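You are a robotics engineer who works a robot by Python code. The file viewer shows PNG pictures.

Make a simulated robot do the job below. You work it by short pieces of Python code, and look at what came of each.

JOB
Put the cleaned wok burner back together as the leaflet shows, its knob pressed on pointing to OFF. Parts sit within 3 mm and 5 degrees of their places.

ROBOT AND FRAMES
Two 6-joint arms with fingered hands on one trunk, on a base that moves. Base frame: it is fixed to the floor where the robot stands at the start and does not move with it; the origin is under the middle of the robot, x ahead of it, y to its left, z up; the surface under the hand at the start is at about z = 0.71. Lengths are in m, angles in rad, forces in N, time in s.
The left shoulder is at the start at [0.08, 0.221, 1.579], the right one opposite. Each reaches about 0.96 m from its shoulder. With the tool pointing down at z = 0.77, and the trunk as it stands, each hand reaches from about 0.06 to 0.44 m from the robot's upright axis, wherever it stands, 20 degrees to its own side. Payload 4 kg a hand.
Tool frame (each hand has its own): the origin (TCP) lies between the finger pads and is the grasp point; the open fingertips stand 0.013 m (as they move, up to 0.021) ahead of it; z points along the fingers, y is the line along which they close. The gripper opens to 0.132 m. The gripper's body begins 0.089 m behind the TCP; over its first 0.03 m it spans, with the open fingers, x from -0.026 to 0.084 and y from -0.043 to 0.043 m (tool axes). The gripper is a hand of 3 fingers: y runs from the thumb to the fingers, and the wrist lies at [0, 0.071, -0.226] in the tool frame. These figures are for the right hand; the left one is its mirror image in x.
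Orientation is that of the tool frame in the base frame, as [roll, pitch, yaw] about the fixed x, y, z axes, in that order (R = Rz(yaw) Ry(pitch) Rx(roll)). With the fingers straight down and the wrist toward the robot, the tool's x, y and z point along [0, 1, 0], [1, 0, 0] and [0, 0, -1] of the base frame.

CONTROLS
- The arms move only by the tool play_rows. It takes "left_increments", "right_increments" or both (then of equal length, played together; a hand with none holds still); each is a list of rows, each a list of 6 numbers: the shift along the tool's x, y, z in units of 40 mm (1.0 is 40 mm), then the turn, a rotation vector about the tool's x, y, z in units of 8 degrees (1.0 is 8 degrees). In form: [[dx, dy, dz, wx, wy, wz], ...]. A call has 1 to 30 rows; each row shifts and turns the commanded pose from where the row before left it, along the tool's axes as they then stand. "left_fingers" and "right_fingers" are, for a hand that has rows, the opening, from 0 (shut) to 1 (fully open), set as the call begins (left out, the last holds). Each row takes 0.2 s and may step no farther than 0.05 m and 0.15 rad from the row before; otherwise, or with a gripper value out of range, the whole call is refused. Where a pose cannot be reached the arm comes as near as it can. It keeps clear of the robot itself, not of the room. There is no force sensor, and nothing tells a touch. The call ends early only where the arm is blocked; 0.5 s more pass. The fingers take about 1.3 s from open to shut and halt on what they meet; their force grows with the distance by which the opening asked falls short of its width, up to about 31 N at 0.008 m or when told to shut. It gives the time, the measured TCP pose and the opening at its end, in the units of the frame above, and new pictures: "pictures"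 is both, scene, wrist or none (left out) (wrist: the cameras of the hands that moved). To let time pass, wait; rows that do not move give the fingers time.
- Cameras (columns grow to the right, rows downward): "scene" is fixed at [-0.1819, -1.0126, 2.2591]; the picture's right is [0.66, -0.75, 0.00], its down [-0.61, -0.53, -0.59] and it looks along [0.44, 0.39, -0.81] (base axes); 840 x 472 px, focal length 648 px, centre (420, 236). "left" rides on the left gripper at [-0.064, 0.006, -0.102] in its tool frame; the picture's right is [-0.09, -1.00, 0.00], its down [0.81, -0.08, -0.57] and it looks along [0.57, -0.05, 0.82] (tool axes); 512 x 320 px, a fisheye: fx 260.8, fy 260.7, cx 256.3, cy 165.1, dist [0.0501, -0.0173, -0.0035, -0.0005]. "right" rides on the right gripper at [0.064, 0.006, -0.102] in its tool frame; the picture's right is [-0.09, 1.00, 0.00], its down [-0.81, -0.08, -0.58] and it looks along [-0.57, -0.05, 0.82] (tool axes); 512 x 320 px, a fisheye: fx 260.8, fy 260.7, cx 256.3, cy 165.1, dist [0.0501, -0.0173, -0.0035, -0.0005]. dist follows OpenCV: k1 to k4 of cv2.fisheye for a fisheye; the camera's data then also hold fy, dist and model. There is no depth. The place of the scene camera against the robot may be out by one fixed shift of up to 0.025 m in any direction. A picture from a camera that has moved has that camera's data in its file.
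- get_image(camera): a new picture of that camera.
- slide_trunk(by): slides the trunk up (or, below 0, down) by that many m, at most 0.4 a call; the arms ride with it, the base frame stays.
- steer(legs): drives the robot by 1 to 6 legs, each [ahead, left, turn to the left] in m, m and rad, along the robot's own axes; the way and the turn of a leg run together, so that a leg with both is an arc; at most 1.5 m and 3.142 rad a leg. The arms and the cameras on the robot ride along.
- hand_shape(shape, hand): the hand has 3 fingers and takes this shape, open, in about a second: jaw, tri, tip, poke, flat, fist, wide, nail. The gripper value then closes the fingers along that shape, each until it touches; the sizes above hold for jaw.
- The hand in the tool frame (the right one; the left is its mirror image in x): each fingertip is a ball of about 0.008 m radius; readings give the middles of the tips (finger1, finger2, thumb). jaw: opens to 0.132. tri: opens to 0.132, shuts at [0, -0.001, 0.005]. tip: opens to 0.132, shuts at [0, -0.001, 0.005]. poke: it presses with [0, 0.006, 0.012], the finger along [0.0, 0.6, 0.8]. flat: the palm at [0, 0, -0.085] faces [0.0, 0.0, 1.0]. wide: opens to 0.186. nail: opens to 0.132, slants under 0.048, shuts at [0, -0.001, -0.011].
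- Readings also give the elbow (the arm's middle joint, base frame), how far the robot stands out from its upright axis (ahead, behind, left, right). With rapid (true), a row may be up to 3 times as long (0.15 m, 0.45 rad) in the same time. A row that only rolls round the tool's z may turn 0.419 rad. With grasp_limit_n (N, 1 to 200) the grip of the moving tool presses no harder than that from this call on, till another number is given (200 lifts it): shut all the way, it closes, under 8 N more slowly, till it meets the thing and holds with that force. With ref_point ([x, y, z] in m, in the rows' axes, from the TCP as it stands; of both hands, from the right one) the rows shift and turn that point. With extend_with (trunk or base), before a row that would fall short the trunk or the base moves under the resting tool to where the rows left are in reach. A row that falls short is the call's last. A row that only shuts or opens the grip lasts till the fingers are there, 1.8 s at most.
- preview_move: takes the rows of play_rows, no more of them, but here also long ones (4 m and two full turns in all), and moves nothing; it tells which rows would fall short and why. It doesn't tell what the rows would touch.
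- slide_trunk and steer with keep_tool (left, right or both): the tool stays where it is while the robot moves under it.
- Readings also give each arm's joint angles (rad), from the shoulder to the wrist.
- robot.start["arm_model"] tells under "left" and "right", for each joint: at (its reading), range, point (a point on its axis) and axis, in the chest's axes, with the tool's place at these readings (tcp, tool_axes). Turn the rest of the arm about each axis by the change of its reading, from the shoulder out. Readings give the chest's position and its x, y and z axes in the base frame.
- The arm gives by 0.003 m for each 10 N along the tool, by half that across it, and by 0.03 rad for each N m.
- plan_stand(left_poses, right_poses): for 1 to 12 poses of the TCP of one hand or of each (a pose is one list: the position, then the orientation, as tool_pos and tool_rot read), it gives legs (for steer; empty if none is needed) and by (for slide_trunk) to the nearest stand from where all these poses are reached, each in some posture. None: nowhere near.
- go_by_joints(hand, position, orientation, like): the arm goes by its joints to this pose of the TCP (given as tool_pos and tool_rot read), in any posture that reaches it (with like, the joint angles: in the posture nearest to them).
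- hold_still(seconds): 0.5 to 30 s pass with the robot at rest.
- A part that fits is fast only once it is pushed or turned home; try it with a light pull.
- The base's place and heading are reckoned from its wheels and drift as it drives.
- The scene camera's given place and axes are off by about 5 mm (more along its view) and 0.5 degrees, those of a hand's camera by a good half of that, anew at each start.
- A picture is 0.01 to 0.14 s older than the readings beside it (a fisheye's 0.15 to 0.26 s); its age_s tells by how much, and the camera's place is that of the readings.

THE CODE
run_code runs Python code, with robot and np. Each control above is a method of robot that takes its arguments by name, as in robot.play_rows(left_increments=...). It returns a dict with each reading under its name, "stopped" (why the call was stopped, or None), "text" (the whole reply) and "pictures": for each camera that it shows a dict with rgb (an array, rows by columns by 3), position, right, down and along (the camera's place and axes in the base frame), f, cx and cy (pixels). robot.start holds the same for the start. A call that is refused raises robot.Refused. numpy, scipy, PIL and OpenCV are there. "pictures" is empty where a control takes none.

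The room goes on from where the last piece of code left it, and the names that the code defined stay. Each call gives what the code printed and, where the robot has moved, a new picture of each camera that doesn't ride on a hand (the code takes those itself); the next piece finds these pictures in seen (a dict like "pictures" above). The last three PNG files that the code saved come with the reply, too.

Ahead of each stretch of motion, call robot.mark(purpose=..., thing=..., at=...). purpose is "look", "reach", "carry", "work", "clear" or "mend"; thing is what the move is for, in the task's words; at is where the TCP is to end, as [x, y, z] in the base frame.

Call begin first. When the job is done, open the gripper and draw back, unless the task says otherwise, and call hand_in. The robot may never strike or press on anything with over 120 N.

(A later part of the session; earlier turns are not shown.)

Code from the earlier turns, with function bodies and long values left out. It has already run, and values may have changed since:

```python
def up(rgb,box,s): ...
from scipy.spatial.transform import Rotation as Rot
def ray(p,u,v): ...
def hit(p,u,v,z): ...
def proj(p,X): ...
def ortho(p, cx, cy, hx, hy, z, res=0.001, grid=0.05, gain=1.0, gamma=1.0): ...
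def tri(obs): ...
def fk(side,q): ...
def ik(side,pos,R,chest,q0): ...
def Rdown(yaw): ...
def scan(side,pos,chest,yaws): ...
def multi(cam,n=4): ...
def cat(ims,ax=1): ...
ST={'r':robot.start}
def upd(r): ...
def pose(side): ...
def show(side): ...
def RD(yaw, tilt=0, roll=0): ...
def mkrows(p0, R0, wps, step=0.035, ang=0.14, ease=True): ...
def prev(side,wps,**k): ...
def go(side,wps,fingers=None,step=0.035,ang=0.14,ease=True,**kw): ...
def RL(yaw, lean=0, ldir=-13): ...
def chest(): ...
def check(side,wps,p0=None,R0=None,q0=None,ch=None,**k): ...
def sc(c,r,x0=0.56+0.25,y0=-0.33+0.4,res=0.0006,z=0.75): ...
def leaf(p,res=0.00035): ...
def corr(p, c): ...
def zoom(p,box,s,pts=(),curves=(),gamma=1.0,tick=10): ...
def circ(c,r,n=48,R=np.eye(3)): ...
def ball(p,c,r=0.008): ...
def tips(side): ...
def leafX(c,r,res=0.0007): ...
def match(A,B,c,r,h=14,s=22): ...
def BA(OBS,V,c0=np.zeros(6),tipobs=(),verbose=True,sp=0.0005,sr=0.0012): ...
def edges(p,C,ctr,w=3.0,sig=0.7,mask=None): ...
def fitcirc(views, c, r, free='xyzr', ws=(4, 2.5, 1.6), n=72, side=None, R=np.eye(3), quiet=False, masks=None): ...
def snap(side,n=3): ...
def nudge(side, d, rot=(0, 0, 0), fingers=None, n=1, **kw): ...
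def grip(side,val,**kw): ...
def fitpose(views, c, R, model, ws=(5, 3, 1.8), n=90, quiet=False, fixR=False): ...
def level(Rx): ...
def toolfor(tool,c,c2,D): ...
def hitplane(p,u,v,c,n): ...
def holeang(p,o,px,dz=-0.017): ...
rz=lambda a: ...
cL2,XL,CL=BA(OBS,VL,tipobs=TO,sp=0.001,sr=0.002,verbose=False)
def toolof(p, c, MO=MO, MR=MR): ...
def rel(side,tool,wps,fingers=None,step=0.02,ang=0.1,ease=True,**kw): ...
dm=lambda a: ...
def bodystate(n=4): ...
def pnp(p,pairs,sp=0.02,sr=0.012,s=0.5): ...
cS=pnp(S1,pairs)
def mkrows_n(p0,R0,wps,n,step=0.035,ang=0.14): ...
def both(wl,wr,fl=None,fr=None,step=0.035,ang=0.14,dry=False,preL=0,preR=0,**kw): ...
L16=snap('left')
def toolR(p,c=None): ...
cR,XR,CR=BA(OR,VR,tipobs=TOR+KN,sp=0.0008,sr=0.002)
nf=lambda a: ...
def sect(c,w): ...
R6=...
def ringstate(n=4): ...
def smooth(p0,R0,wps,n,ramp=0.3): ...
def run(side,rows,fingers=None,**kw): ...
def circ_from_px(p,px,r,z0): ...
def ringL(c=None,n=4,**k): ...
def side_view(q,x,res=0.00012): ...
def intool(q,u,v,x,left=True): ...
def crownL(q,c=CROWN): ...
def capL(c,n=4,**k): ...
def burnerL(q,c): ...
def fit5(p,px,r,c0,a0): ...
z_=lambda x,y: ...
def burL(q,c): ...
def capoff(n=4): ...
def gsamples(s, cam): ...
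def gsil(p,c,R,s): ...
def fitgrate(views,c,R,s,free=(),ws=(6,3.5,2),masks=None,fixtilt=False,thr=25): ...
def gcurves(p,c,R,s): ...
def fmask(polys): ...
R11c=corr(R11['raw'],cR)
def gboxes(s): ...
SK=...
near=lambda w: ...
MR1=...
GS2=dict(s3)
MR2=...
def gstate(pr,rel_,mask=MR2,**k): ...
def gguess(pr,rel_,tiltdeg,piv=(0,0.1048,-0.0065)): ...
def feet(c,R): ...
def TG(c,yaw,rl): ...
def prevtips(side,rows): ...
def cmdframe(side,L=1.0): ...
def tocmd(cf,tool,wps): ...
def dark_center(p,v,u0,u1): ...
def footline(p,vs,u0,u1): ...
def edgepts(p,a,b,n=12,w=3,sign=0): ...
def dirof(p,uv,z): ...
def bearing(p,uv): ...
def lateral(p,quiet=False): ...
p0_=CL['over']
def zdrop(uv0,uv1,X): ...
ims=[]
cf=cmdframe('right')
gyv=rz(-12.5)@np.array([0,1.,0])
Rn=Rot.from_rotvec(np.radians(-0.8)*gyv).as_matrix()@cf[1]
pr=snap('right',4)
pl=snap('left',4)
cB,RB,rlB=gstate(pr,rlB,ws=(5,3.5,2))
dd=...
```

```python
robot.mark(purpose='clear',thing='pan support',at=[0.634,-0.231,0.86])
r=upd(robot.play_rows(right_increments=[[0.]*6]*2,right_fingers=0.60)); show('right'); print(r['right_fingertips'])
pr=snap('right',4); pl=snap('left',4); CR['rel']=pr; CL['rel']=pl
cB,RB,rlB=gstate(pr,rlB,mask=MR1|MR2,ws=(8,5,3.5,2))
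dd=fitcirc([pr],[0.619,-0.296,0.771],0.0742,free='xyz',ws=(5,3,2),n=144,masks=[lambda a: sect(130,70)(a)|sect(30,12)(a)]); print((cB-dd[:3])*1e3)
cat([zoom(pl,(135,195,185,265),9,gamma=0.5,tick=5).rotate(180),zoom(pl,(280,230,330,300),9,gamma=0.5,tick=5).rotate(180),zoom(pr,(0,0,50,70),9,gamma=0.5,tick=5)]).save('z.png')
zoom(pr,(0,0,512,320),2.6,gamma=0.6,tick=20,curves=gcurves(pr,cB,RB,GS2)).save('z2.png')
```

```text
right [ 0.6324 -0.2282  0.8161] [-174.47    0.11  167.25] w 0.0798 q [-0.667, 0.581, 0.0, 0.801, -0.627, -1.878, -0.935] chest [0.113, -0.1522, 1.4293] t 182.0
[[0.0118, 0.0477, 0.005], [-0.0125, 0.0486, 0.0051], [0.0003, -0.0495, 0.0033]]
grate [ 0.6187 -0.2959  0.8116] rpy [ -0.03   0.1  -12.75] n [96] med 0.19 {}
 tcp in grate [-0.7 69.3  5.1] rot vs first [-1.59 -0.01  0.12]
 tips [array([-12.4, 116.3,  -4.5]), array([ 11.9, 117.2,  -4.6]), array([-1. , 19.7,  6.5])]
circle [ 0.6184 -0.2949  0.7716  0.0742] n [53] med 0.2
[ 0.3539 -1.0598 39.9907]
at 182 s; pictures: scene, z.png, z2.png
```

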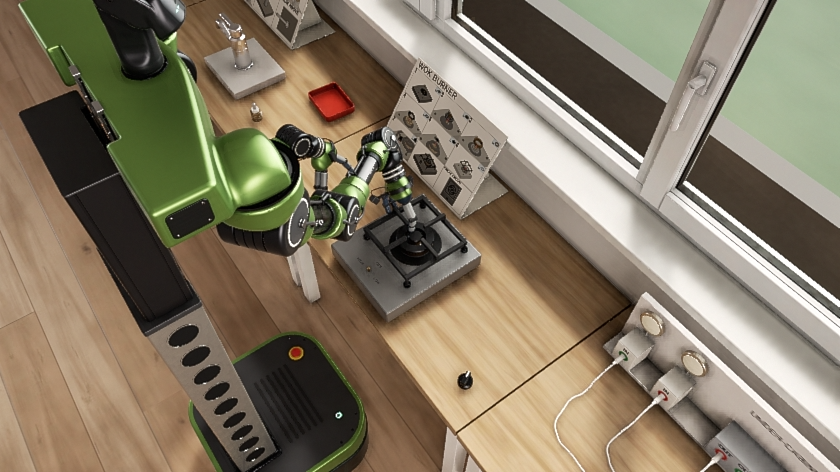

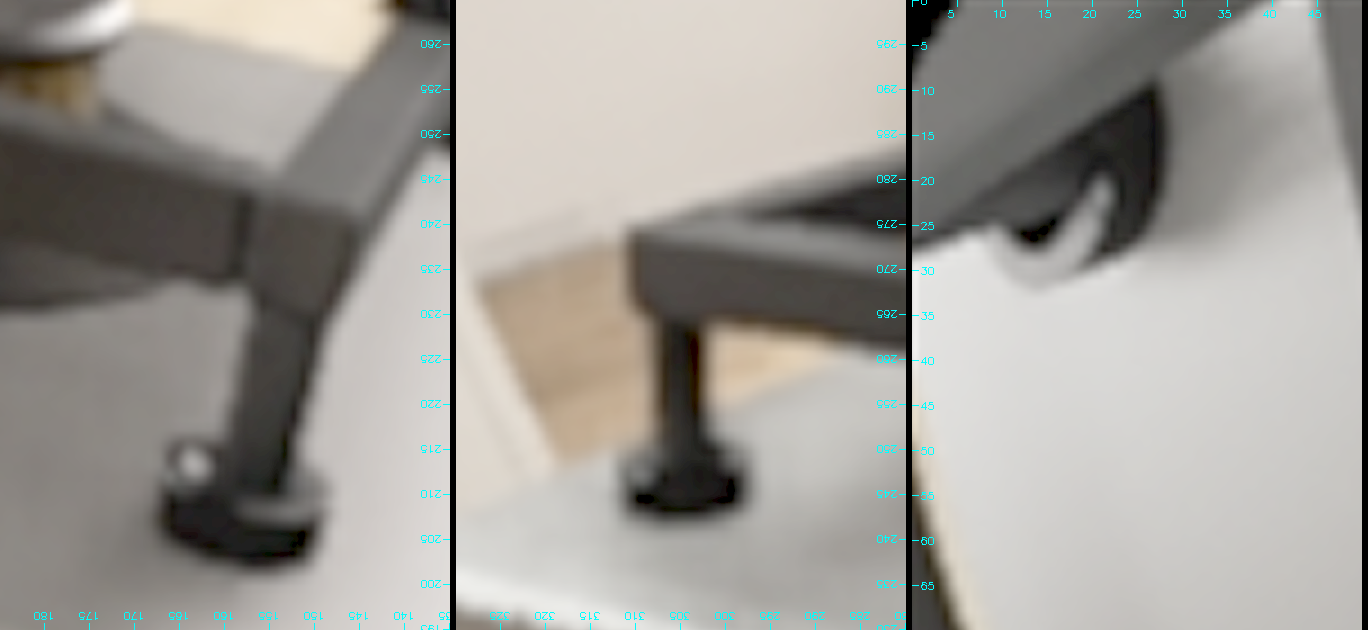

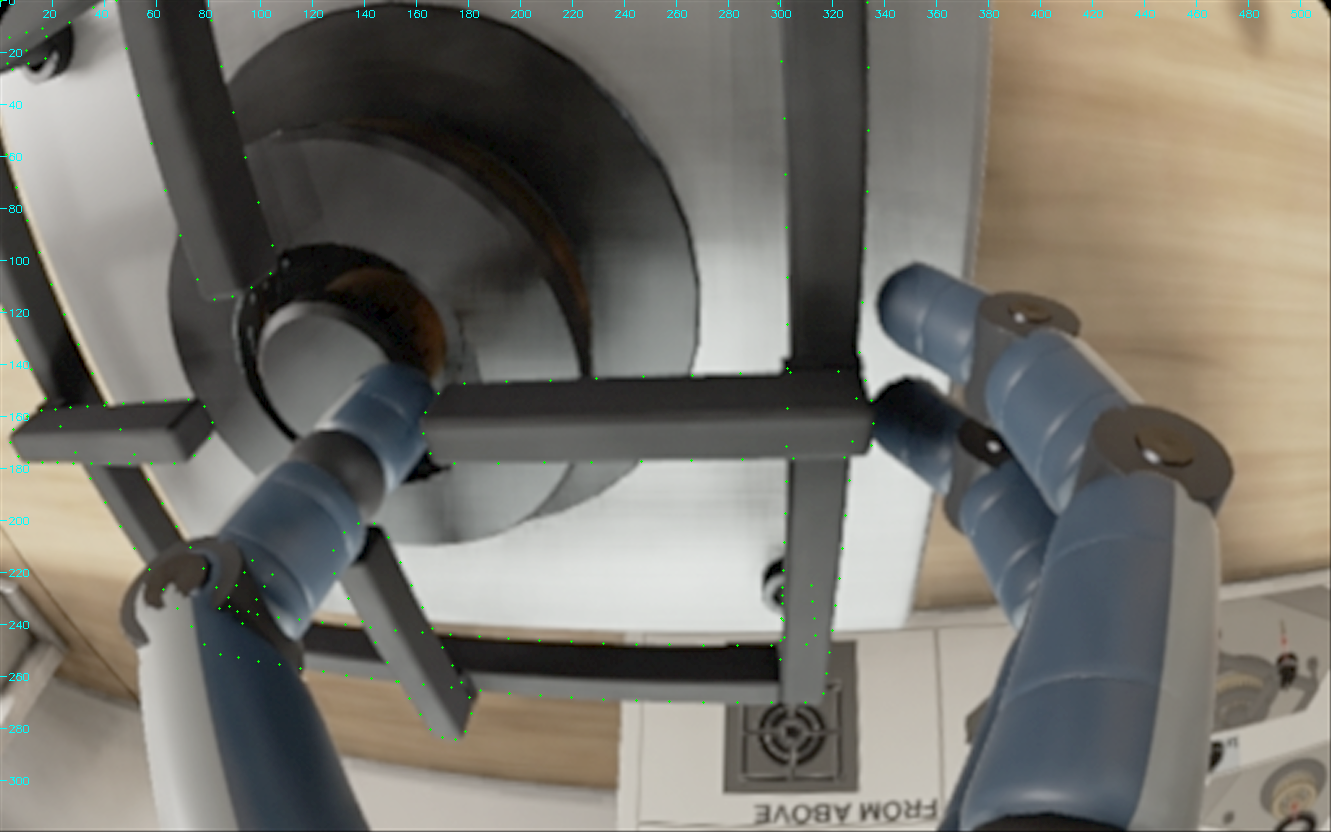

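```python
robot.mark(purpose='clear',thing='pan support',at=[0.633,-0.229,0.876])
upd(robot.slide_trunk(by=0.06)); show('right')
pr=snap('right',4); pl=snap('left',4); CR['out']=pr; CL['out']=pl
cat([up(pl['rgb'],(0,0,512,320),2),up(pr['rgb'],(0,0,512,320),2)],0).save('h.png')
print(CR.keys())
kp=np.array([0.406,-0.652,0.725]); ims=[]
sc=corr(multi('scene',6),cS)
for k,q in list(CR.items())+[('R6',R6),('R11c',R11c),('S',sc)]:
    try: u,v=proj(q,kp)
    except Exception as e: continue
    H,W=q['rgb'].shape[:2]
    if 0<u<W and 0<v<H:
        print(k,u,v,q['position']); h_=36 if k!='S' else 18
        ims.append(zoom(q,(u-h_,v-h_,u+h_,v+h_),250/h_,gamma=0.55,pts=[kp]))
cat(ims).save('z.png')
```

```text
right [ 0.6323 -0.2279  0.8739] [-174.58    0.    167.25] w 0.0785 q [-0.665, 0.581, 0.0, 0.796, -0.623, -1.873, -0.934] chest [0.1142, -0.152, 1.4894] t 183.3
dict_keys(['R2', 'R3', 'pre', 'down', 'grip', 'lift', 'lift2', 'down2', 'grip2', 'lift3', 'over', 'seat', 'rel', 'out'])
R2 180.73573027882713 119.58577445692659 [ 0.3245 -0.5711  0.9305]
S 465.6761904129387 380.383471066618 [-0.1893 -0.9944  2.2719]
at 183 s; pictures: scene, h.png, z.png
```

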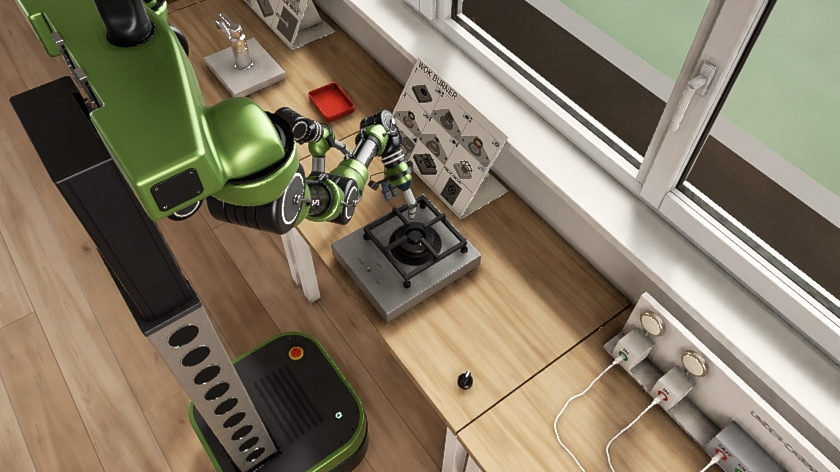

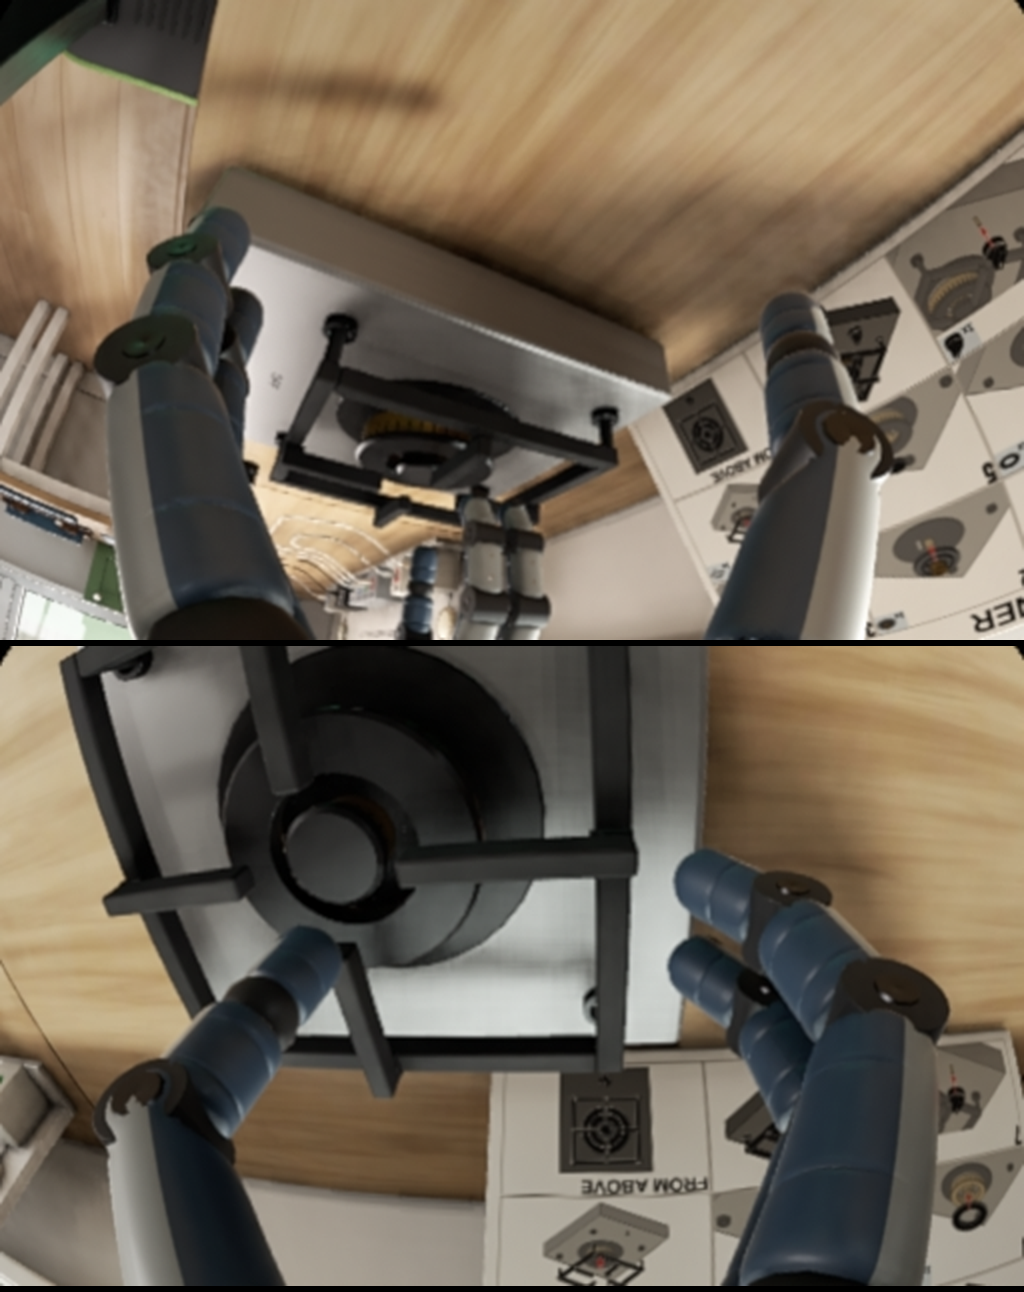

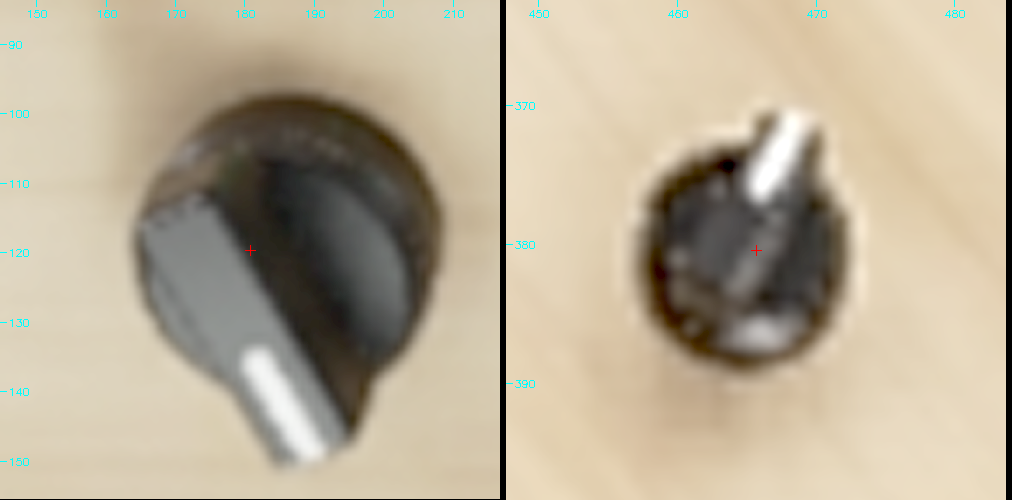

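```python
q=CR['out']
dd=fitcirc([q],[0.619,-0.296,0.771],0.0742,free='xyz',ws=(5,3,2),n=144,masks=[lambda a: sect(130,30)(a)|sect(215,20)(a)|sect(45,25)(a)])
cc=fitcirc([q],dd[:3]+[0,0,0.0375],0.0178,free='xyr',ws=(4,2.5,1.5))
print('cap',((cc[:3]-dd[:3])*1e3).round(1))
R2v=CR['R2']
for n,a,b in (('mark in',(181.8,134.2),(465.8,376.8)),('mark out',(190.2,150),(468.7,370.8)),('ridge rear',(170.3,114.3),(463.6,384.3))):
    print(n,tri([(R2v,*a),(sc,*b)]))
kb=fitcirc([R2v],[0.406,-0.652,0.711],0.021,free='xyr',ws=(4,2.5,1.5),masks=[sect(135,80)])
print(kb)
for z in (0.735,0.74,0.745):
    A=hit(R2v,170.3,114.3,z); B=hit(R2v,190.6,149.5,z); print(z,(A+B)/2,np.linalg.norm(B-A),np.degrees(np.arctan2(*(B-A)[[1,0]])),np.linalg.norm(hit(R2v,165,116,z)-hit(R2v,175.2,112.5,z)))
zoom(q,(90,0,300,180),5,gamma=0.55,curves=[circ(dd[:3],dd[3],72),circ(cc[:3],cc[3],36)]).save('z2.png')
zoom(R2v,(150,85,220,160),12,gamma=0.5,curves=[circ(kb[:3],kb[3],48)],tick=5).save('z.png')
```

```text
circle [ 0.6195 -0.2966  0.7714  0.0742] n [45] med 0.17
circle [ 0.6198 -0.2984  0.8089  0.0179] n [71] med 0.18
cap [ 0.3 -1.8 37.5]
mark in (array([ 0.4102, -0.6492,  0.7407]), [array([-0.9, -2.7]), array([ 0.5, -0.8])])
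mark out (array([ 0.4252, -0.6454,  0.7449]), [array([-0.7, -1.7]), array([ 0.3, -0.6])])
ridge rear (array([ 0.394 , -0.6562,  0.7323]), [array([-0.5, -2.6]), array([ 0.6, -0.7])])
circle [ 0.41   -0.6498  0.711   0.0197] n [31] med 0.1
[ 0.41   -0.6498  0.711   0.0197]
0.735 [ 0.4137 -0.6521  0.735 ] 0.03718378496242689 10.22276493231879 0.009898827707345712
0.74 [ 0.4114 -0.65    0.74  ] 0.03623266149010938 10.222764932318597 0.009645625743360753
0.745 [ 0.4091 -0.648   0.745 ] 0.03528153801779196 10.222764932318556 0.009392423779375682
at 183 s; pictures: z2.png, z.png
```

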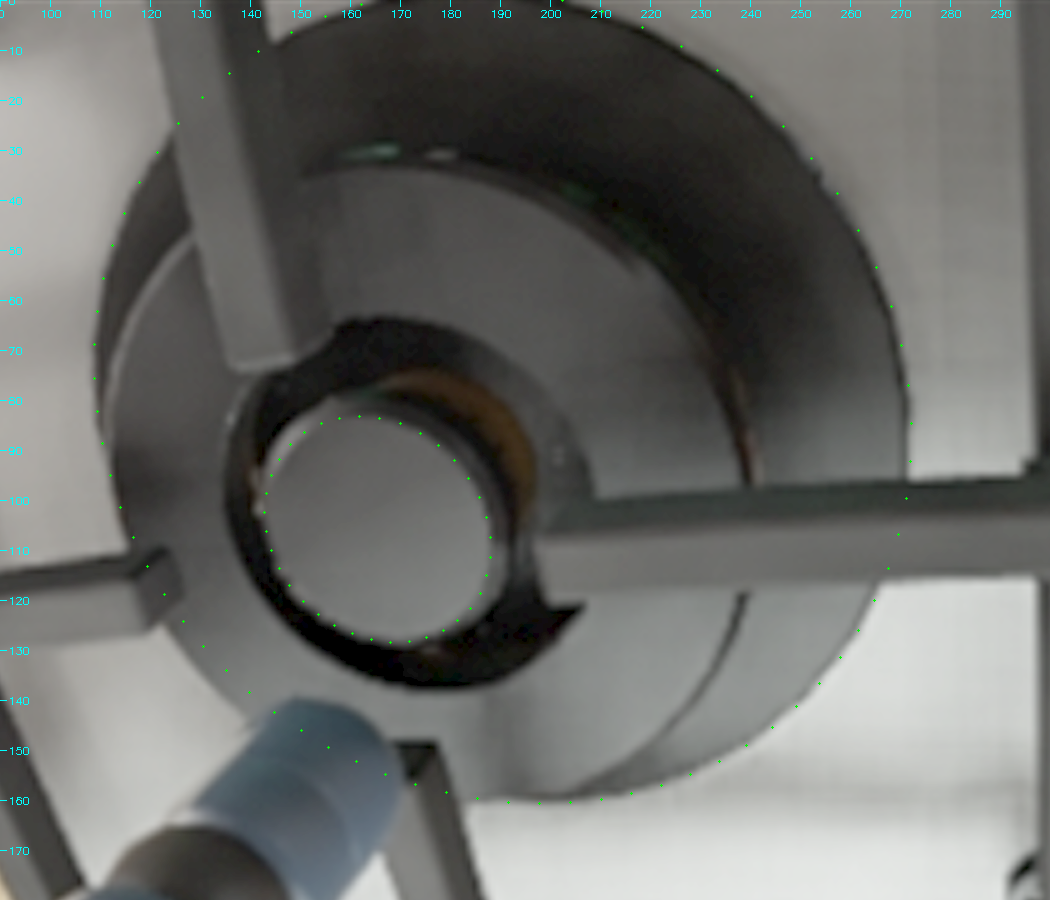

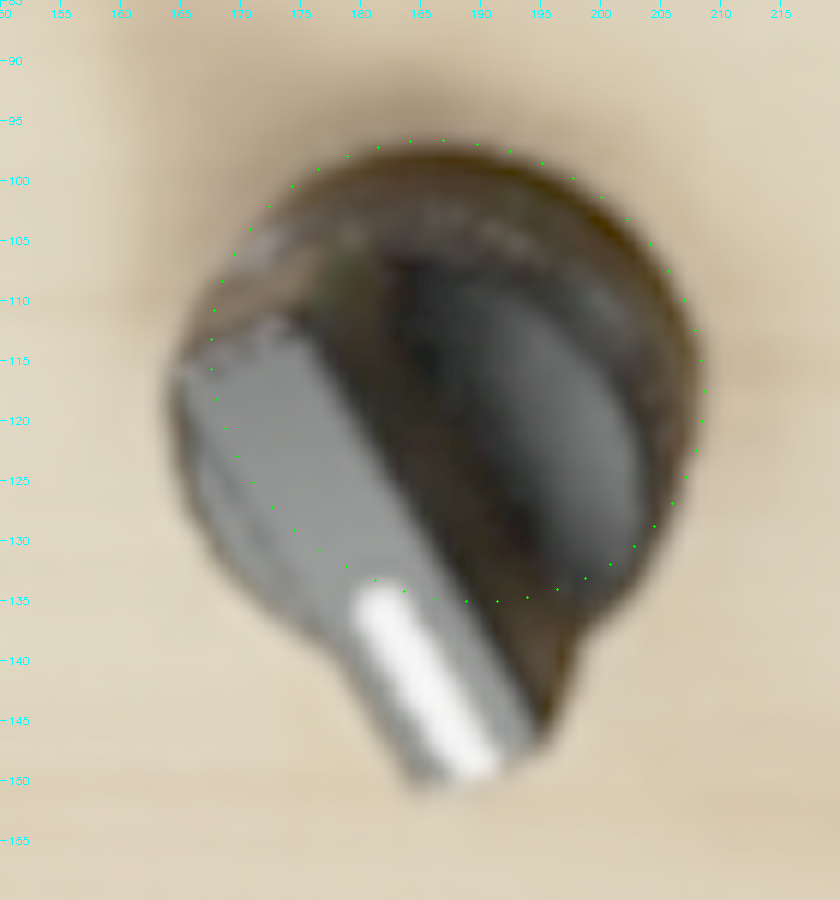

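```python
sp=np.array([0.462,-0.258,0.778]); ims=[]
cands=[(k,v) for k,v in globals().items() if isinstance(v,dict) and 'rgb' in v and 'position' in v and v.get('model')=='fisheye']+[('CL'+k,v) for k,v in CL.items()]+[('CR'+k,v) for k,v in CR.items()]
L_=[]
for k,q in cands:
    u,v=proj(q,sp)
    if 15<u<497 and 15<v<305: L_.append((np.linalg.norm(q['position']-sp),k,q,u,v))
L_.sort(key=lambda x:x[0]); seen_=set()
for D,k,q,u,v in L_:
    key=tuple(q['position'].round(2))
    if key in seen_: continue
    seen_.add(key); print(k,round(D,3),round(u),round(v),q['position'].round(3))
    if len(ims)<6: ims.append(zoom(q,(u-45,v-45,u+45,v+45),5,gamma=0.7,tick=0))
cat([cat(ims[:3]),cat(ims[3:6])],0).save('z.png') if len(ims)>3 else cat(ims).save('z.png')
cat([zoom(CL['out'],(410,70,512,190),6,gamma=0.8,tick=0).rotate(180),zoom(CR['out'],(265,200,345,285),8,gamma=0.7,tick=0).rotate(180)]).save('z2.png')
for P,yaw,tilt in (((0.49,-0.08,0.795),-77,18),((0.49,-0.10,0.795),-75,25),((0.48,-0.10,0.795),-72,28)):
    check('left',[(np.array(P),RD(yaw,tilt))])
q_=check('right',[(np.array([0.50,-0.48,0.865]),RD(181,0,1)),(np.array([0.41,-0.65,0.785]),RD(190.2)),(np.array([0.41,-0.65,0.742]),RD(190.2))])
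check('right',[(np.array([0.41,-0.65,0.80]),RD(190.2)),(np.array([0.45,-0.35,0.835]),RD(172)),(np.array([0.463,-0.26,0.825]),RD(167.5)),(np.array([0.463,-0.26,0.795]),RD(167.5))],np.array([0.41,-0.65,0.742]),RD(190.2),q_)
```

```text
L16 0.213 477 157 [ 0.605 -0.352  0.906]
L15 0.215 477 159 [ 0.606 -0.353  0.906]
L13 0.224 465 146 [ 0.605 -0.351  0.922]
L12 0.226 460 143 [ 0.604 -0.351  0.927]
L11 0.234 454 140 [ 0.606 -0.354  0.936]
CRR3 0.297 459 257 [ 0.384 -0.521  0.891]
L1 0.34 494 76 [ 0.714 -0.326  0.996]
CLseat 0.371 98 224 [0.572 0.078 0.89 ]
pl 0.394 112 186 [0.573 0.078 0.95 ]
L28 0.435 19 265 [0.512 0.155 0.904]
6 0.23 0.31 0.42 0.57 0.70 0.69 | q [-0.21 -0.47  0.    1.77 -0.37 -0.6  -2.14]
6 0.23 0.32 0.44 0.60 0.69 0.68 | q [-0.22 -0.48  0.    1.74 -0.35 -0.5  -2.04]
6 0.24 0.33 0.47 0.66 0.65 0.64 | q [-0.24 -0.51  0.    1.74 -0.44 -0.46 -1.88]
17 0.13 0.12 0.14 0.17 0.21 0.26 0.32 0.38 0.46 0.56 0.66 0.77 0.87 0.97 0.87 0.91 0.95 | q [ 0.44 -0.07  0.    1.31 -0.65 -0.8  -2.05]
15 0.90 0.83 0.92 0.90 0.80 0.69 0.59 0.48 0.37 0.27 0.19 0.13 0.08 0.09 0.14 | q [-0.74  0.05  0.    1.34 -0.52 -1.87 -0.87]
at 183 s; pictures: z.png, z2.png
```

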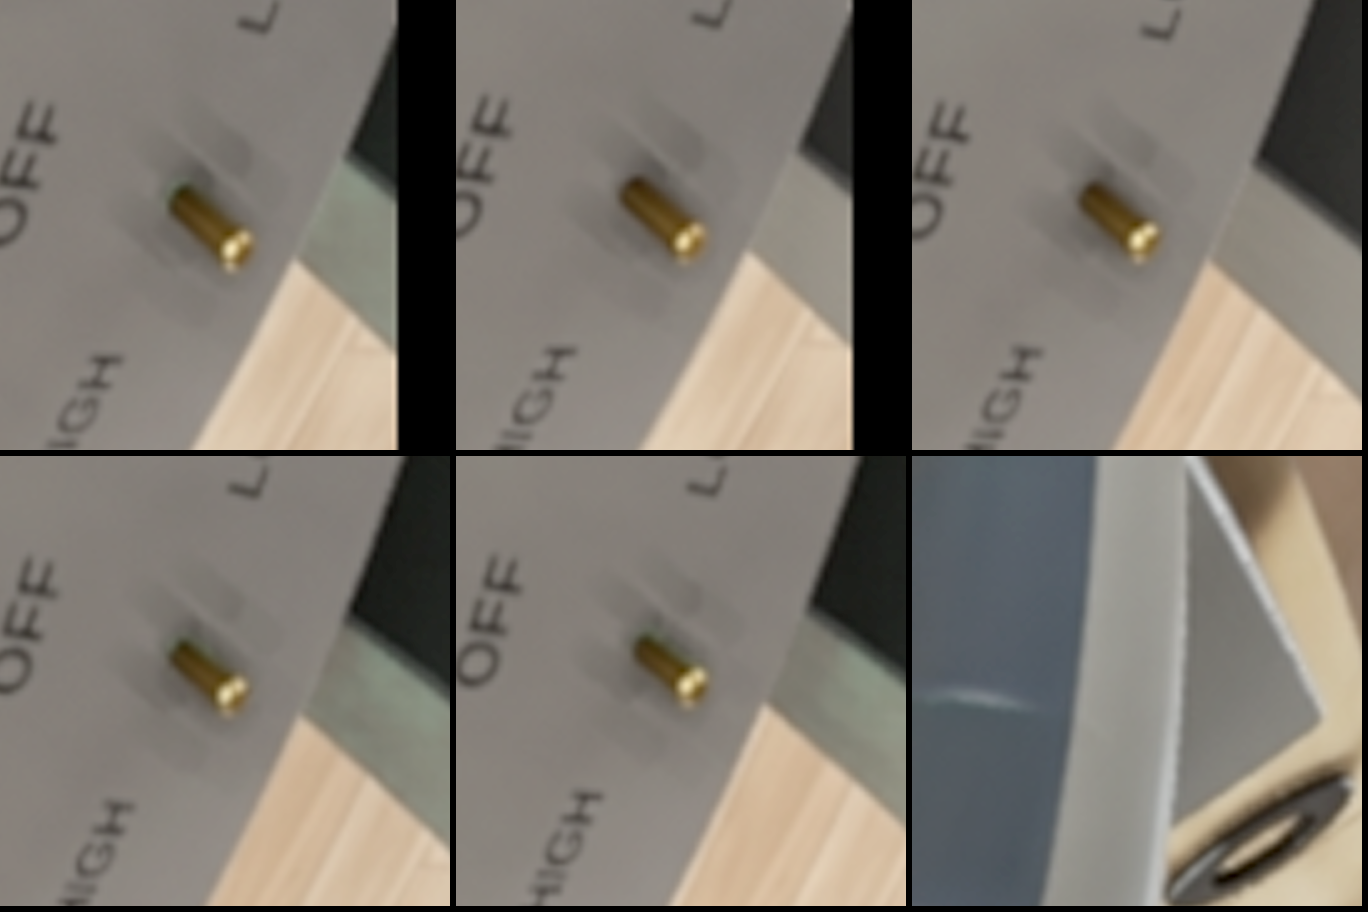

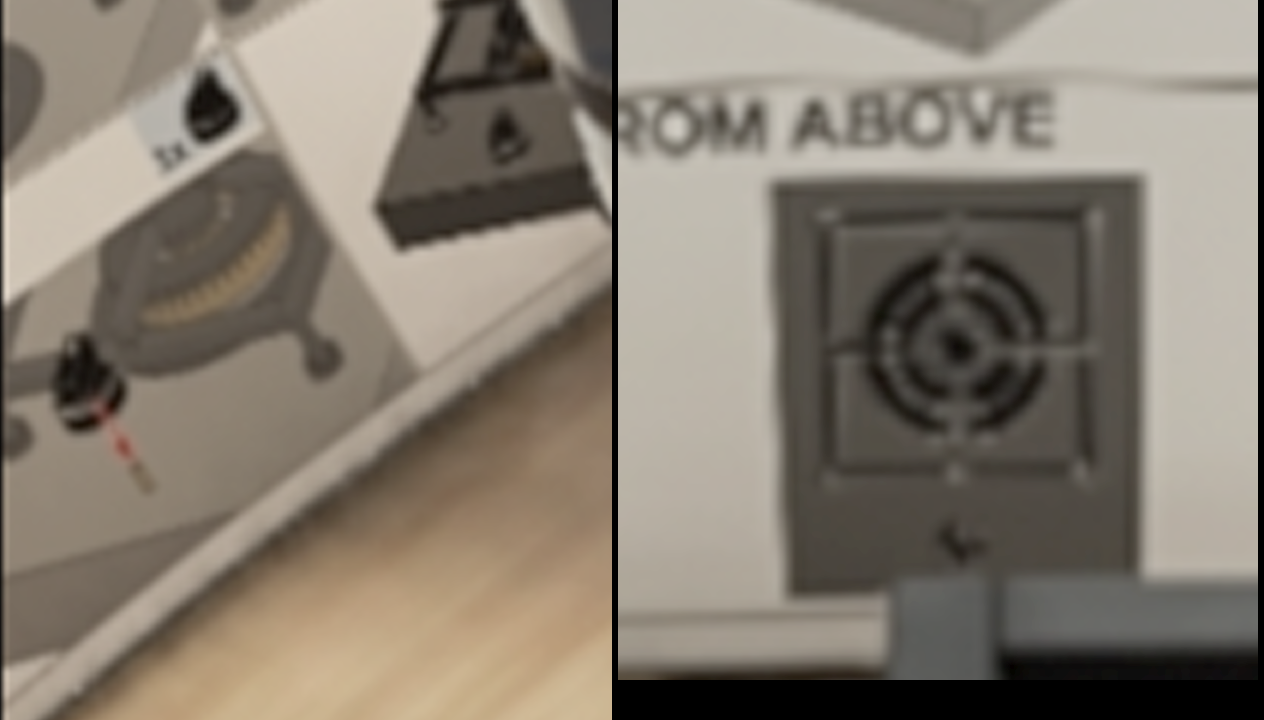

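```python
robot.mark(purpose='reach',thing='knob',at=[0.410,-0.650,0.742])
wl=[(np.array([0.49,-0.095,0.797]),RD(-90,25))]
wr=[(np.array([0.50,-0.48,0.868]),RD(181,0,1)),(np.array([0.412,-0.649,0.787]),RD(190.2))]
check('left',wl)
cl_=cmdframe('left'); cr_=cmdframe('right')
n=17
a=dict(left_increments=smooth(*cl_,wl,10)+[[0.]*6]*(n-10),right_increments=smooth(*cr_,wr,n,ramp=0.25))
print(max(np.linalg.norm(r_[:3])*0.04 for r_ in a['right_increments']))
t=robot.preview_move(**a)['text']; print(t)
if 'short' not in t:
    upd(robot.play_rows(**a,right_fingers=0.36)); show('left'); show('right')
    pr=snap('right',4); pl=snap('left',4); CR['k1']=pr; CL['k1']=pl
    cat([up(pl['rgb'],(0,0,512,320),2),up(pr['rgb'],(0,0,512,320),2)],0).save('h.png')
```

```text
6 0.18 0.15 0.13 0.10 0.08 0.07 | q [-0.04 -0.45  0.    1.73  0.31 -0.51 -2.93]
0.03724249175113672
every row is in reach
left fingertips at the last pose, as now bent (base frame): [[0.415, -0.087, 0.787], [0.415, -0.108, 0.797], [0.564, -0.097, 0.793]]
right fingertips at the last pose, as now bent (base frame): [[0.392, -0.604, 0.782], [0.416, -0.6, 0.782], [0.421, -0.696, 0.783]]
left [ 0.49   -0.0953  0.7961] [179.97 -24.92 -89.9 ] w 0.1315 q [-0.03, -0.45, 0.0, 1.73, 0.325, -0.513, -2.953] chest [0.1118, -0.1538, 1.489] t 187.3
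right [ 0.4098 -0.6505  0.7877] [ 179.85   -0.17 -169.77] w 0.048 q [0.433, -0.12, 0.0, 1.511, -0.576, -0.925, -2.157] chest [0.1118, -0.1538, 1.489] t 187.3
at 187 s; pictures: scene, h.png
```

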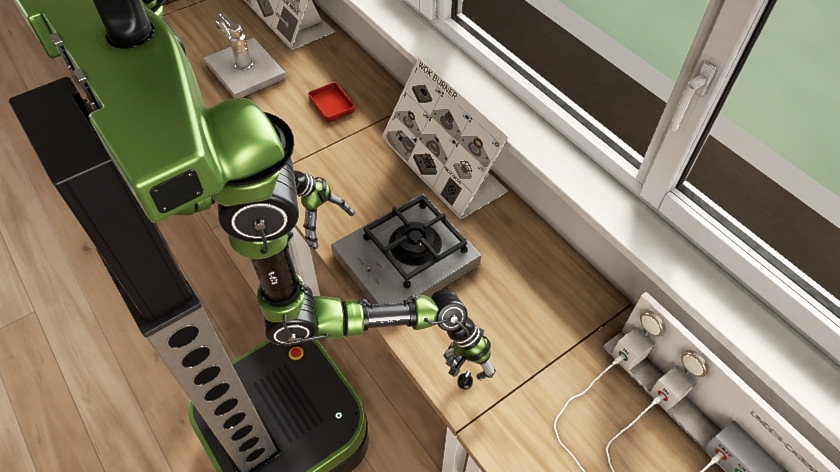

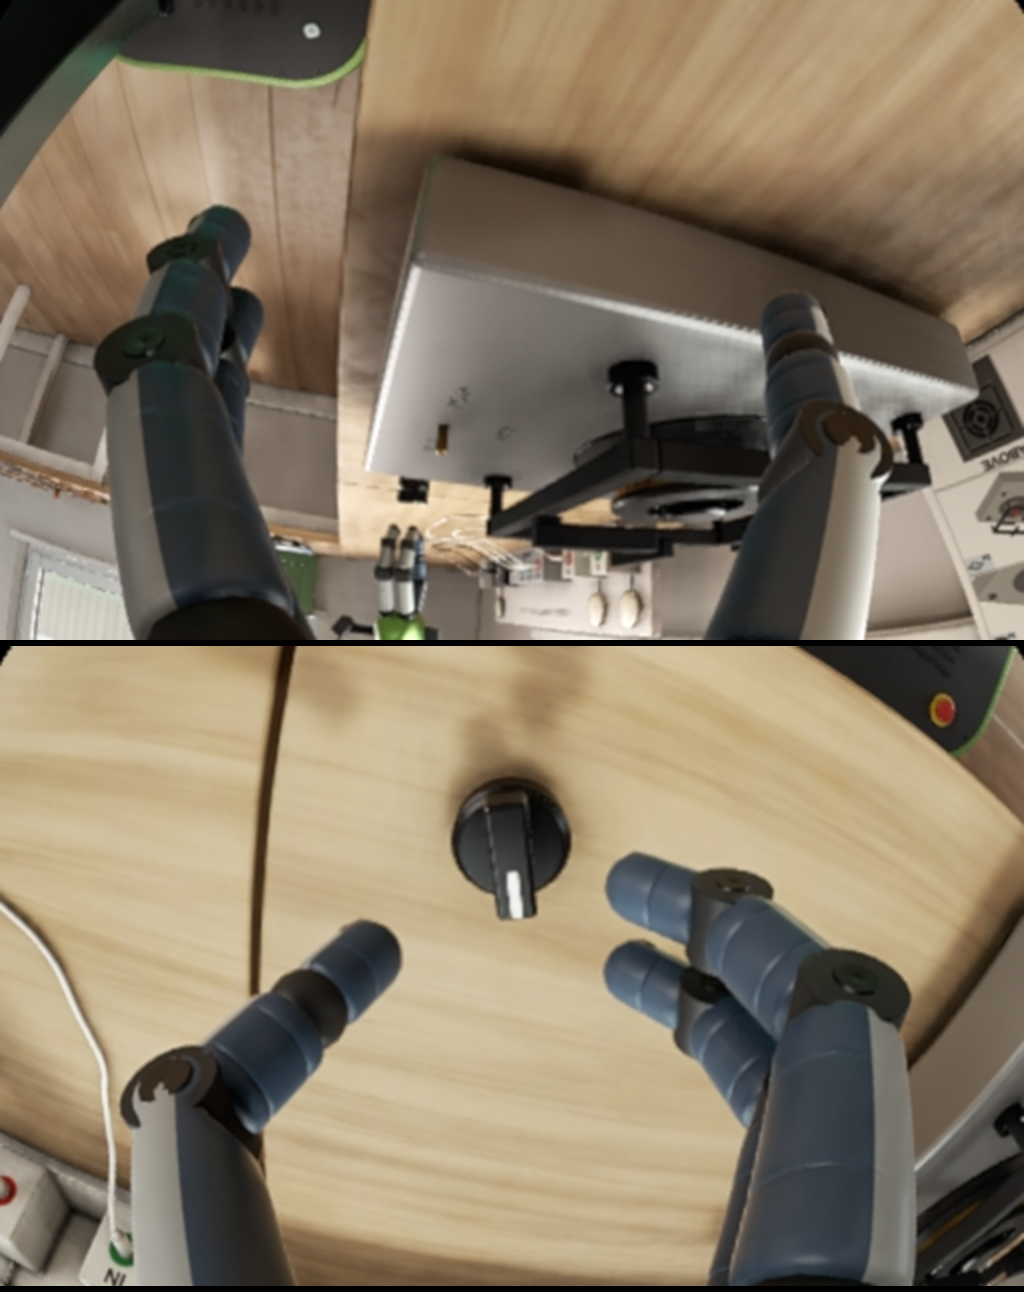

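```python
zoom(pr,(215,55,297,145),11,gamma=0.45,tick=5).save('z.png')
cat([zoom(pl,(192,232,222,260),20,gamma=0.6,tick=5).rotate(180),zoom(pl,(206,204,236,236),20,gamma=0.7,tick=5).rotate(180)]).save('z2.png')
kb=fitcirc([pr],[0.410,-0.650,0.711],0.0197,free='xyr',ws=(4,2.5,1.5),masks=[sect(190,75)])
```

```text
circle [ 0.4098 -0.6489  0.711   0.0198] n [29] med 0.23
at 187 s; pictures: z.png, z2.png
```

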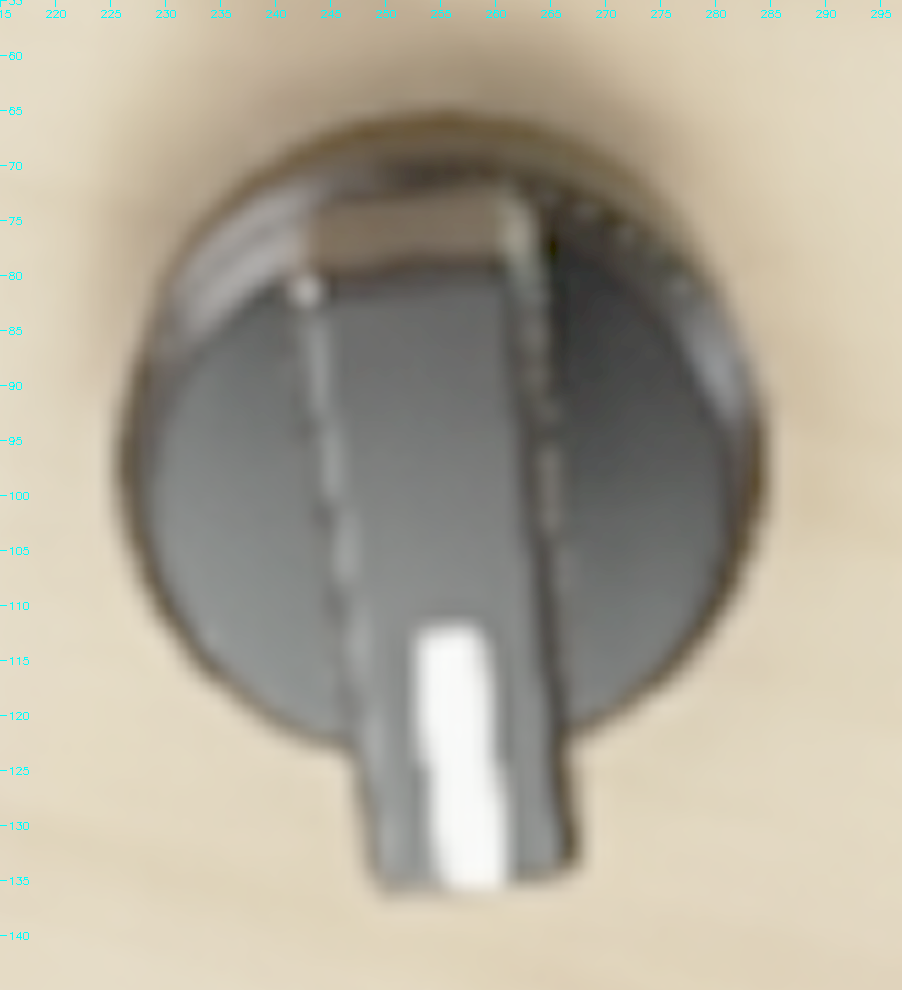

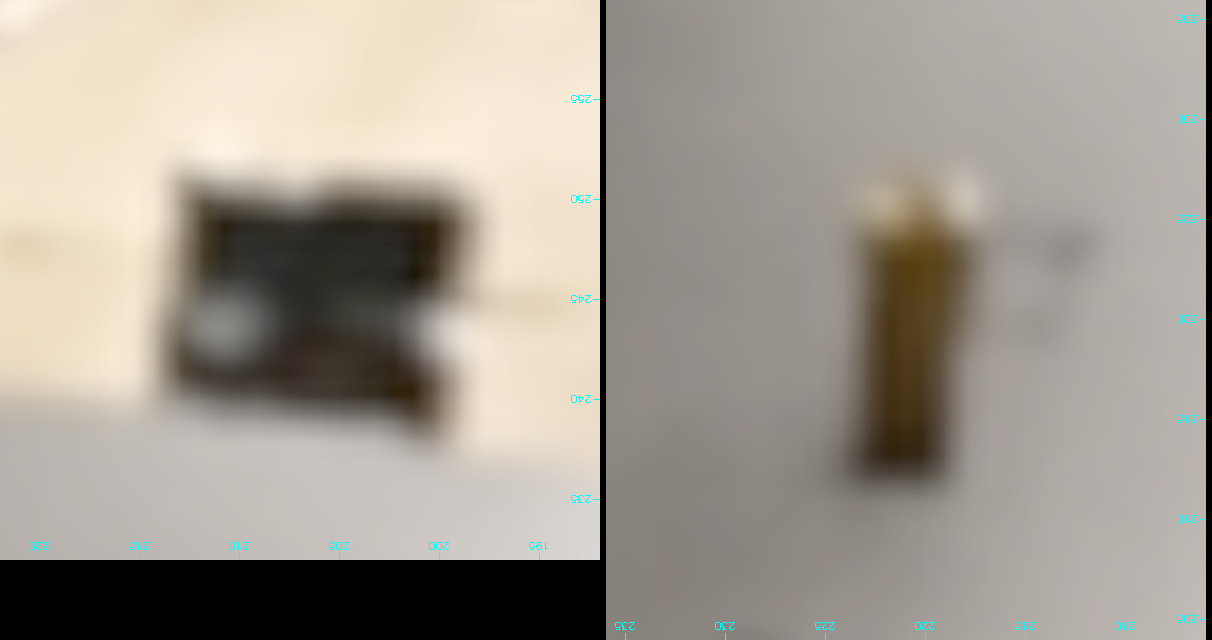

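```python
k1=pr
C4=[(241.3,80.8),(264.2,79.2),(267.8,134.6),(248.8,136.3)]
for z in (0.738,0.741,0.744,0.747):
    X=np.array([hit(k1,u,v,z) for u,v in C4]); a=(X[2]+X[3]-X[0]-X[1])/2
    print(z,((X.mean(0)-kb[:3])*1e3).round(1),'L',np.linalg.norm(a).round(4),'W',np.linalg.norm(X[0]-X[1]).round(4),np.linalg.norm(X[2]-X[3]).round(4),'yaw',np.degrees(np.arctan2(a[1],a[0])).round(2))
for z in (0.722,0.725,0.728,0.731):
    t_=fitcirc([k1],[0.4098,-0.649,z],0.019,free='xyr',ws=(5,3,1.5),masks=[lambda a: sect(60,30)(a)|sect(-40,30)(a)],quiet=True); print('body top',z,((t_[:3]-kb[:3])*1e3).round(1),t_[3].round(4))
    t_=fitcirc([R2v],[0.410,-0.6498,z],0.019,free='xy',ws=(3,2,1.5),masks=[lambda a: sect(-70,35)(a)|sect(55,12)(a)],quiet=True); print('   R2',((t_[:3]-[0.410,-0.6498,0.711])*1e3).round(1))
for z in (0.722,0.725,0.728,0.731):
    print('ridge foot',z,((hit(k1,252.5,72.3,z)-kb[:3])@rz(10)[:,0]*1e3).round(1))
# spindle from the left camera
print(hit(pl,221.2,212.8,0.768), hitplane(pl,220.2,226.6,np.array([0.462,-0.258,0]),np.array([0,1.,0])))
for nm,q,b_,t_ in (('L16',L16,None,None),):
    print(proj(q,[0.462,-0.258,0.768]),proj(q,[0.462,-0.258,0.783]))
    u,v=proj(q,sp); print(hit(q,u-45+178/5,v-45+197/5,0.768),tri([(q,u-45+236/5,v-45+249/5),(pl,220.2,226.2)]))
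```

```text
0.738 [ 1.5  0.5 27. ] L 0.0371 W 0.0133 0.0123 yaw 10.18
0.741 [ 0.2  0.4 30. ] L 0.0364 W 0.0131 0.0121 yaw 10.18
0.744 [-1.   0.2 33. ] L 0.0356 W 0.0128 0.0119 yaw 10.18
0.747 [-2.2  0.1 36. ] L 0.0349 W 0.0125 0.0116 yaw 10.18
body top 0.722 [ 0.6  0.  11. ] 0.0199
   R2 [ 2.5 -1.  11. ]
body top 0.725 [-0.4 -0.  14. ] 0.0195
   R2 [ 0.9  0.3 14. ]
body top 0.728 [-1.6 -0.2 17. ] 0.0192
   R2 [-0.9  1.5 17. ]
body top 0.731 [-2.7 -0.2 20. ] 0.0188
   R2 [-2.6  2.8 20. ]
ridge foot 0.722 -17.5
ridge foot 0.725 -18.2
ridge foot 0.728 -19.0
ridge foot 0.731 -19.8
[ 0.4651 -0.2621  0.768 ] [ 0.4657 -0.258   0.7848]
[469.3813 150.1057] [481.1993 160.7202]
[ 0.4634 -0.257   0.768 ] (array([ 0.4655, -0.2584,  0.7844]), [array([-0.3, -0. ]), array([-0.1,  0.1])])
at 187 s; pictures: none, as the robot has not moved
```

```python
kc=np.array([0.4099,-0.6487,0.711]); kyaw=10.2
cf=cmdframe('right'); tp,tR=toolR(pr); print(cf[0],tp)
tgt=(kc+[0,0,0.0293],RD(180+kyaw))
rows=smooth(*cf,[(cf[0]+tgt[0]-tp,tgt[1])],5)
run('right',rows,fingers=0.22)
pr=snap('right',4); CR['k2']=pr
KN=dict(r=0.0199,hb=0.0133,L=0.0182,W=0.0062,ht=0.0305)
def kcurves(c,R):
    t=np.linspace(-1,1,13)[:,None]; L,W,h=KN['L'],KN['W'],KN['ht']
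    E=np.vstack([t*[L,0,0]+[0,W,h],t*[L,0,0]+[0,-W,h],t[::3]*[0,W,0]+[L,0,h],t[::3]*[0,W,0]+[-L,0,h]])
    return [c+E@R.T,circ(c,KN['r'],48,R),circ(c+R[:,2]*KN['hb'],KN['r'],48,R)]
tp,tR=toolR(pr); T_=[tp+tR@np.array(t) for t in ST['r']['right_fingertips']]
kb2=fitcirc([pr],kc,0.0198,free='xy',ws=(5,3,1.5),masks=[sect(190,60)])
print('tcp in knob',rz(kyaw).T@(tp-kb2[:3]),[(rz(kyaw).T@(t-kb2[:3])*1e3).round(1) for t in T_])
zoom(pr,(170,70,350,210),7,gamma=0.5,curves=kcurves(kb2[:3],rz(kyaw))+[ball(pr,t) for t in T_]).save('z.png')
```

```text
[ 0.4124 -0.6492  0.7874] [ 0.4114 -0.6504  0.7871]
right [ 0.4099 -0.6482  0.7405] [ 179.91   -0.17 -169.77] w 0.0284 q [0.429, -0.079, 0.0, 1.323, -0.651, -0.808, -2.04] chest [0.1119, -0.1539, 1.489] t 189.3
circle [ 0.4111 -0.6492  0.711   0.0198] n [24] med 0.11
tcp in knob [-0.0006  0.0006  0.031 ] [array([-12.4,  22.4,  27.2]), array([11.4, 22.2, 25.7]), array([ -0.2, -21.9,  27.4])]
at 189 s; pictures: scene, z.png
```

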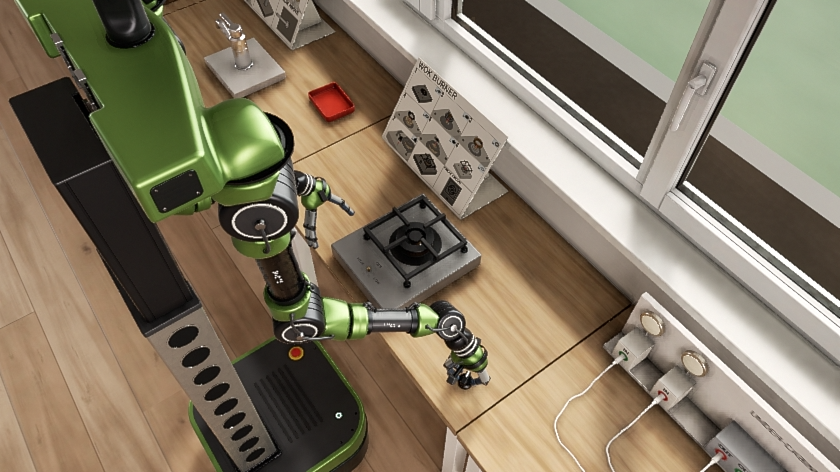

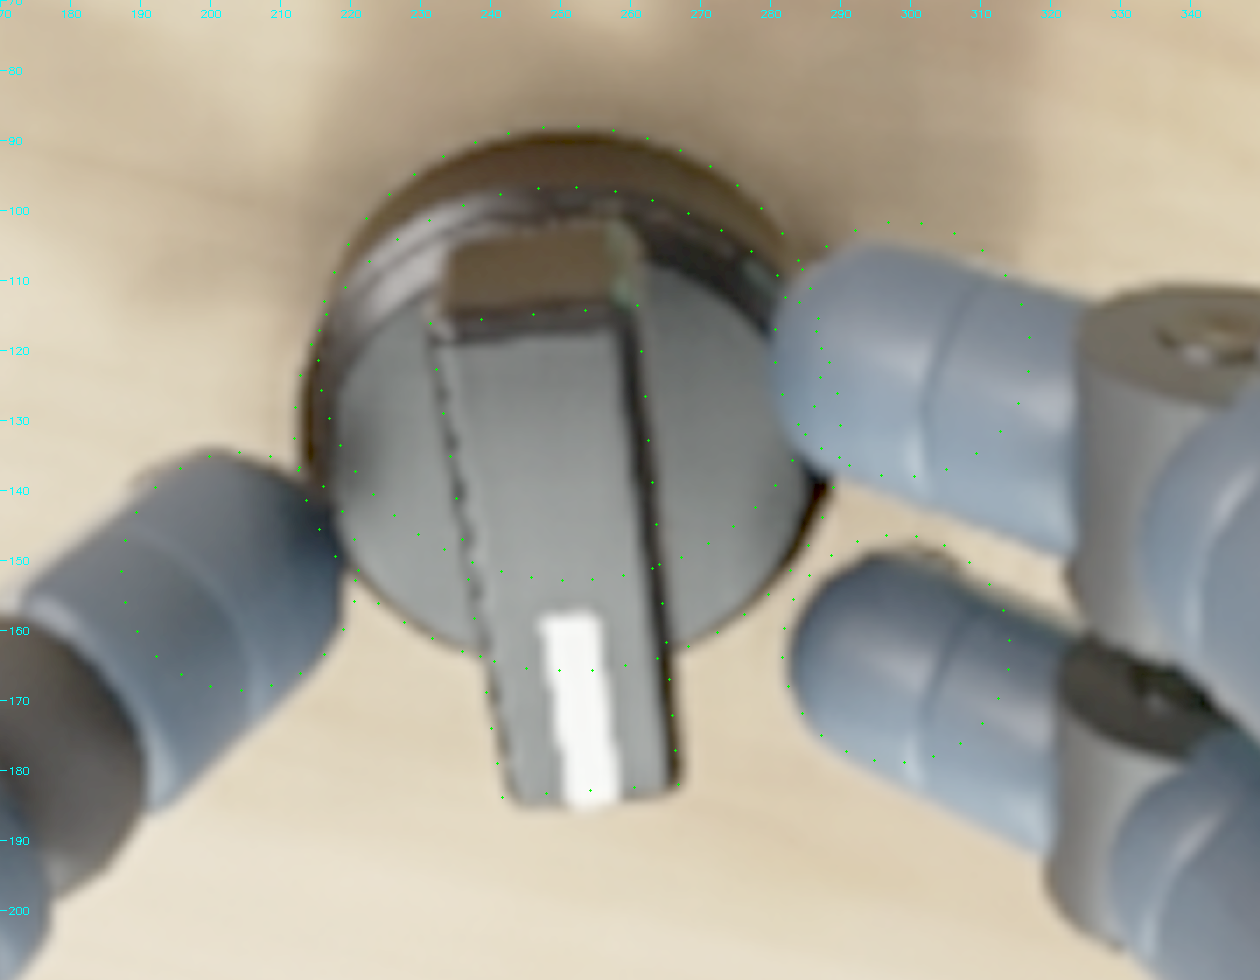

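```python
r=upd(robot.play_rows(right_increments=[[0.]*6]*4,right_fingers=0.02,grasp_limit_n=18)); show('right'); print(r['right_fingertips'])
pr=snap('right',4); CR['k3']=pr
tp,tR=toolR(pr); T_=[tp+tR@np.array(t) for t in ST['r']['right_fingertips']]
kb3=fitcirc([pr],kc,0.0198,free='xy',ws=(5,3,1.5),masks=[sect(195,50)])
print('tcp in knob',rz(kyaw).T@(tp-kb3[:3]),[(rz(kyaw).T@(t-kb3[:3])*1e3).round(1) for t in T_])
zoom(pr,(170,70,350,210),7,gamma=0.5,curves=kcurves(kb3[:3],rz(kyaw))).save('z.png')
pl=snap('left',4); zoom(pl,(180,225,235,280),14,gamma=0.6,tick=5).rotate(180).save('z2.png')
```

```text
right [ 0.41   -0.6479  0.7405] [ 179.91   -0.17 -169.77] w 0.0109 q [0.428, -0.079, 0.0, 1.323, -0.651, -0.808, -2.04] chest [0.1119, -0.1539, 1.489] t 191.4
[[0.0122, 0.0127, 0.004], [-0.0113, 0.013, 0.0051], [0.0003, -0.0135, 0.0033]]
circle [ 0.4105 -0.6494  0.711   0.0198] n [20] med 0.12
tcp in knob [0.0001 0.0008 0.0309] [array([-12.1,  13.5,  27. ]), array([11.4, 13.8, 25.8]), array([ -0.2, -12.7,  27.6])]
at 191 s; pictures: scene, z.png, z2.png
```

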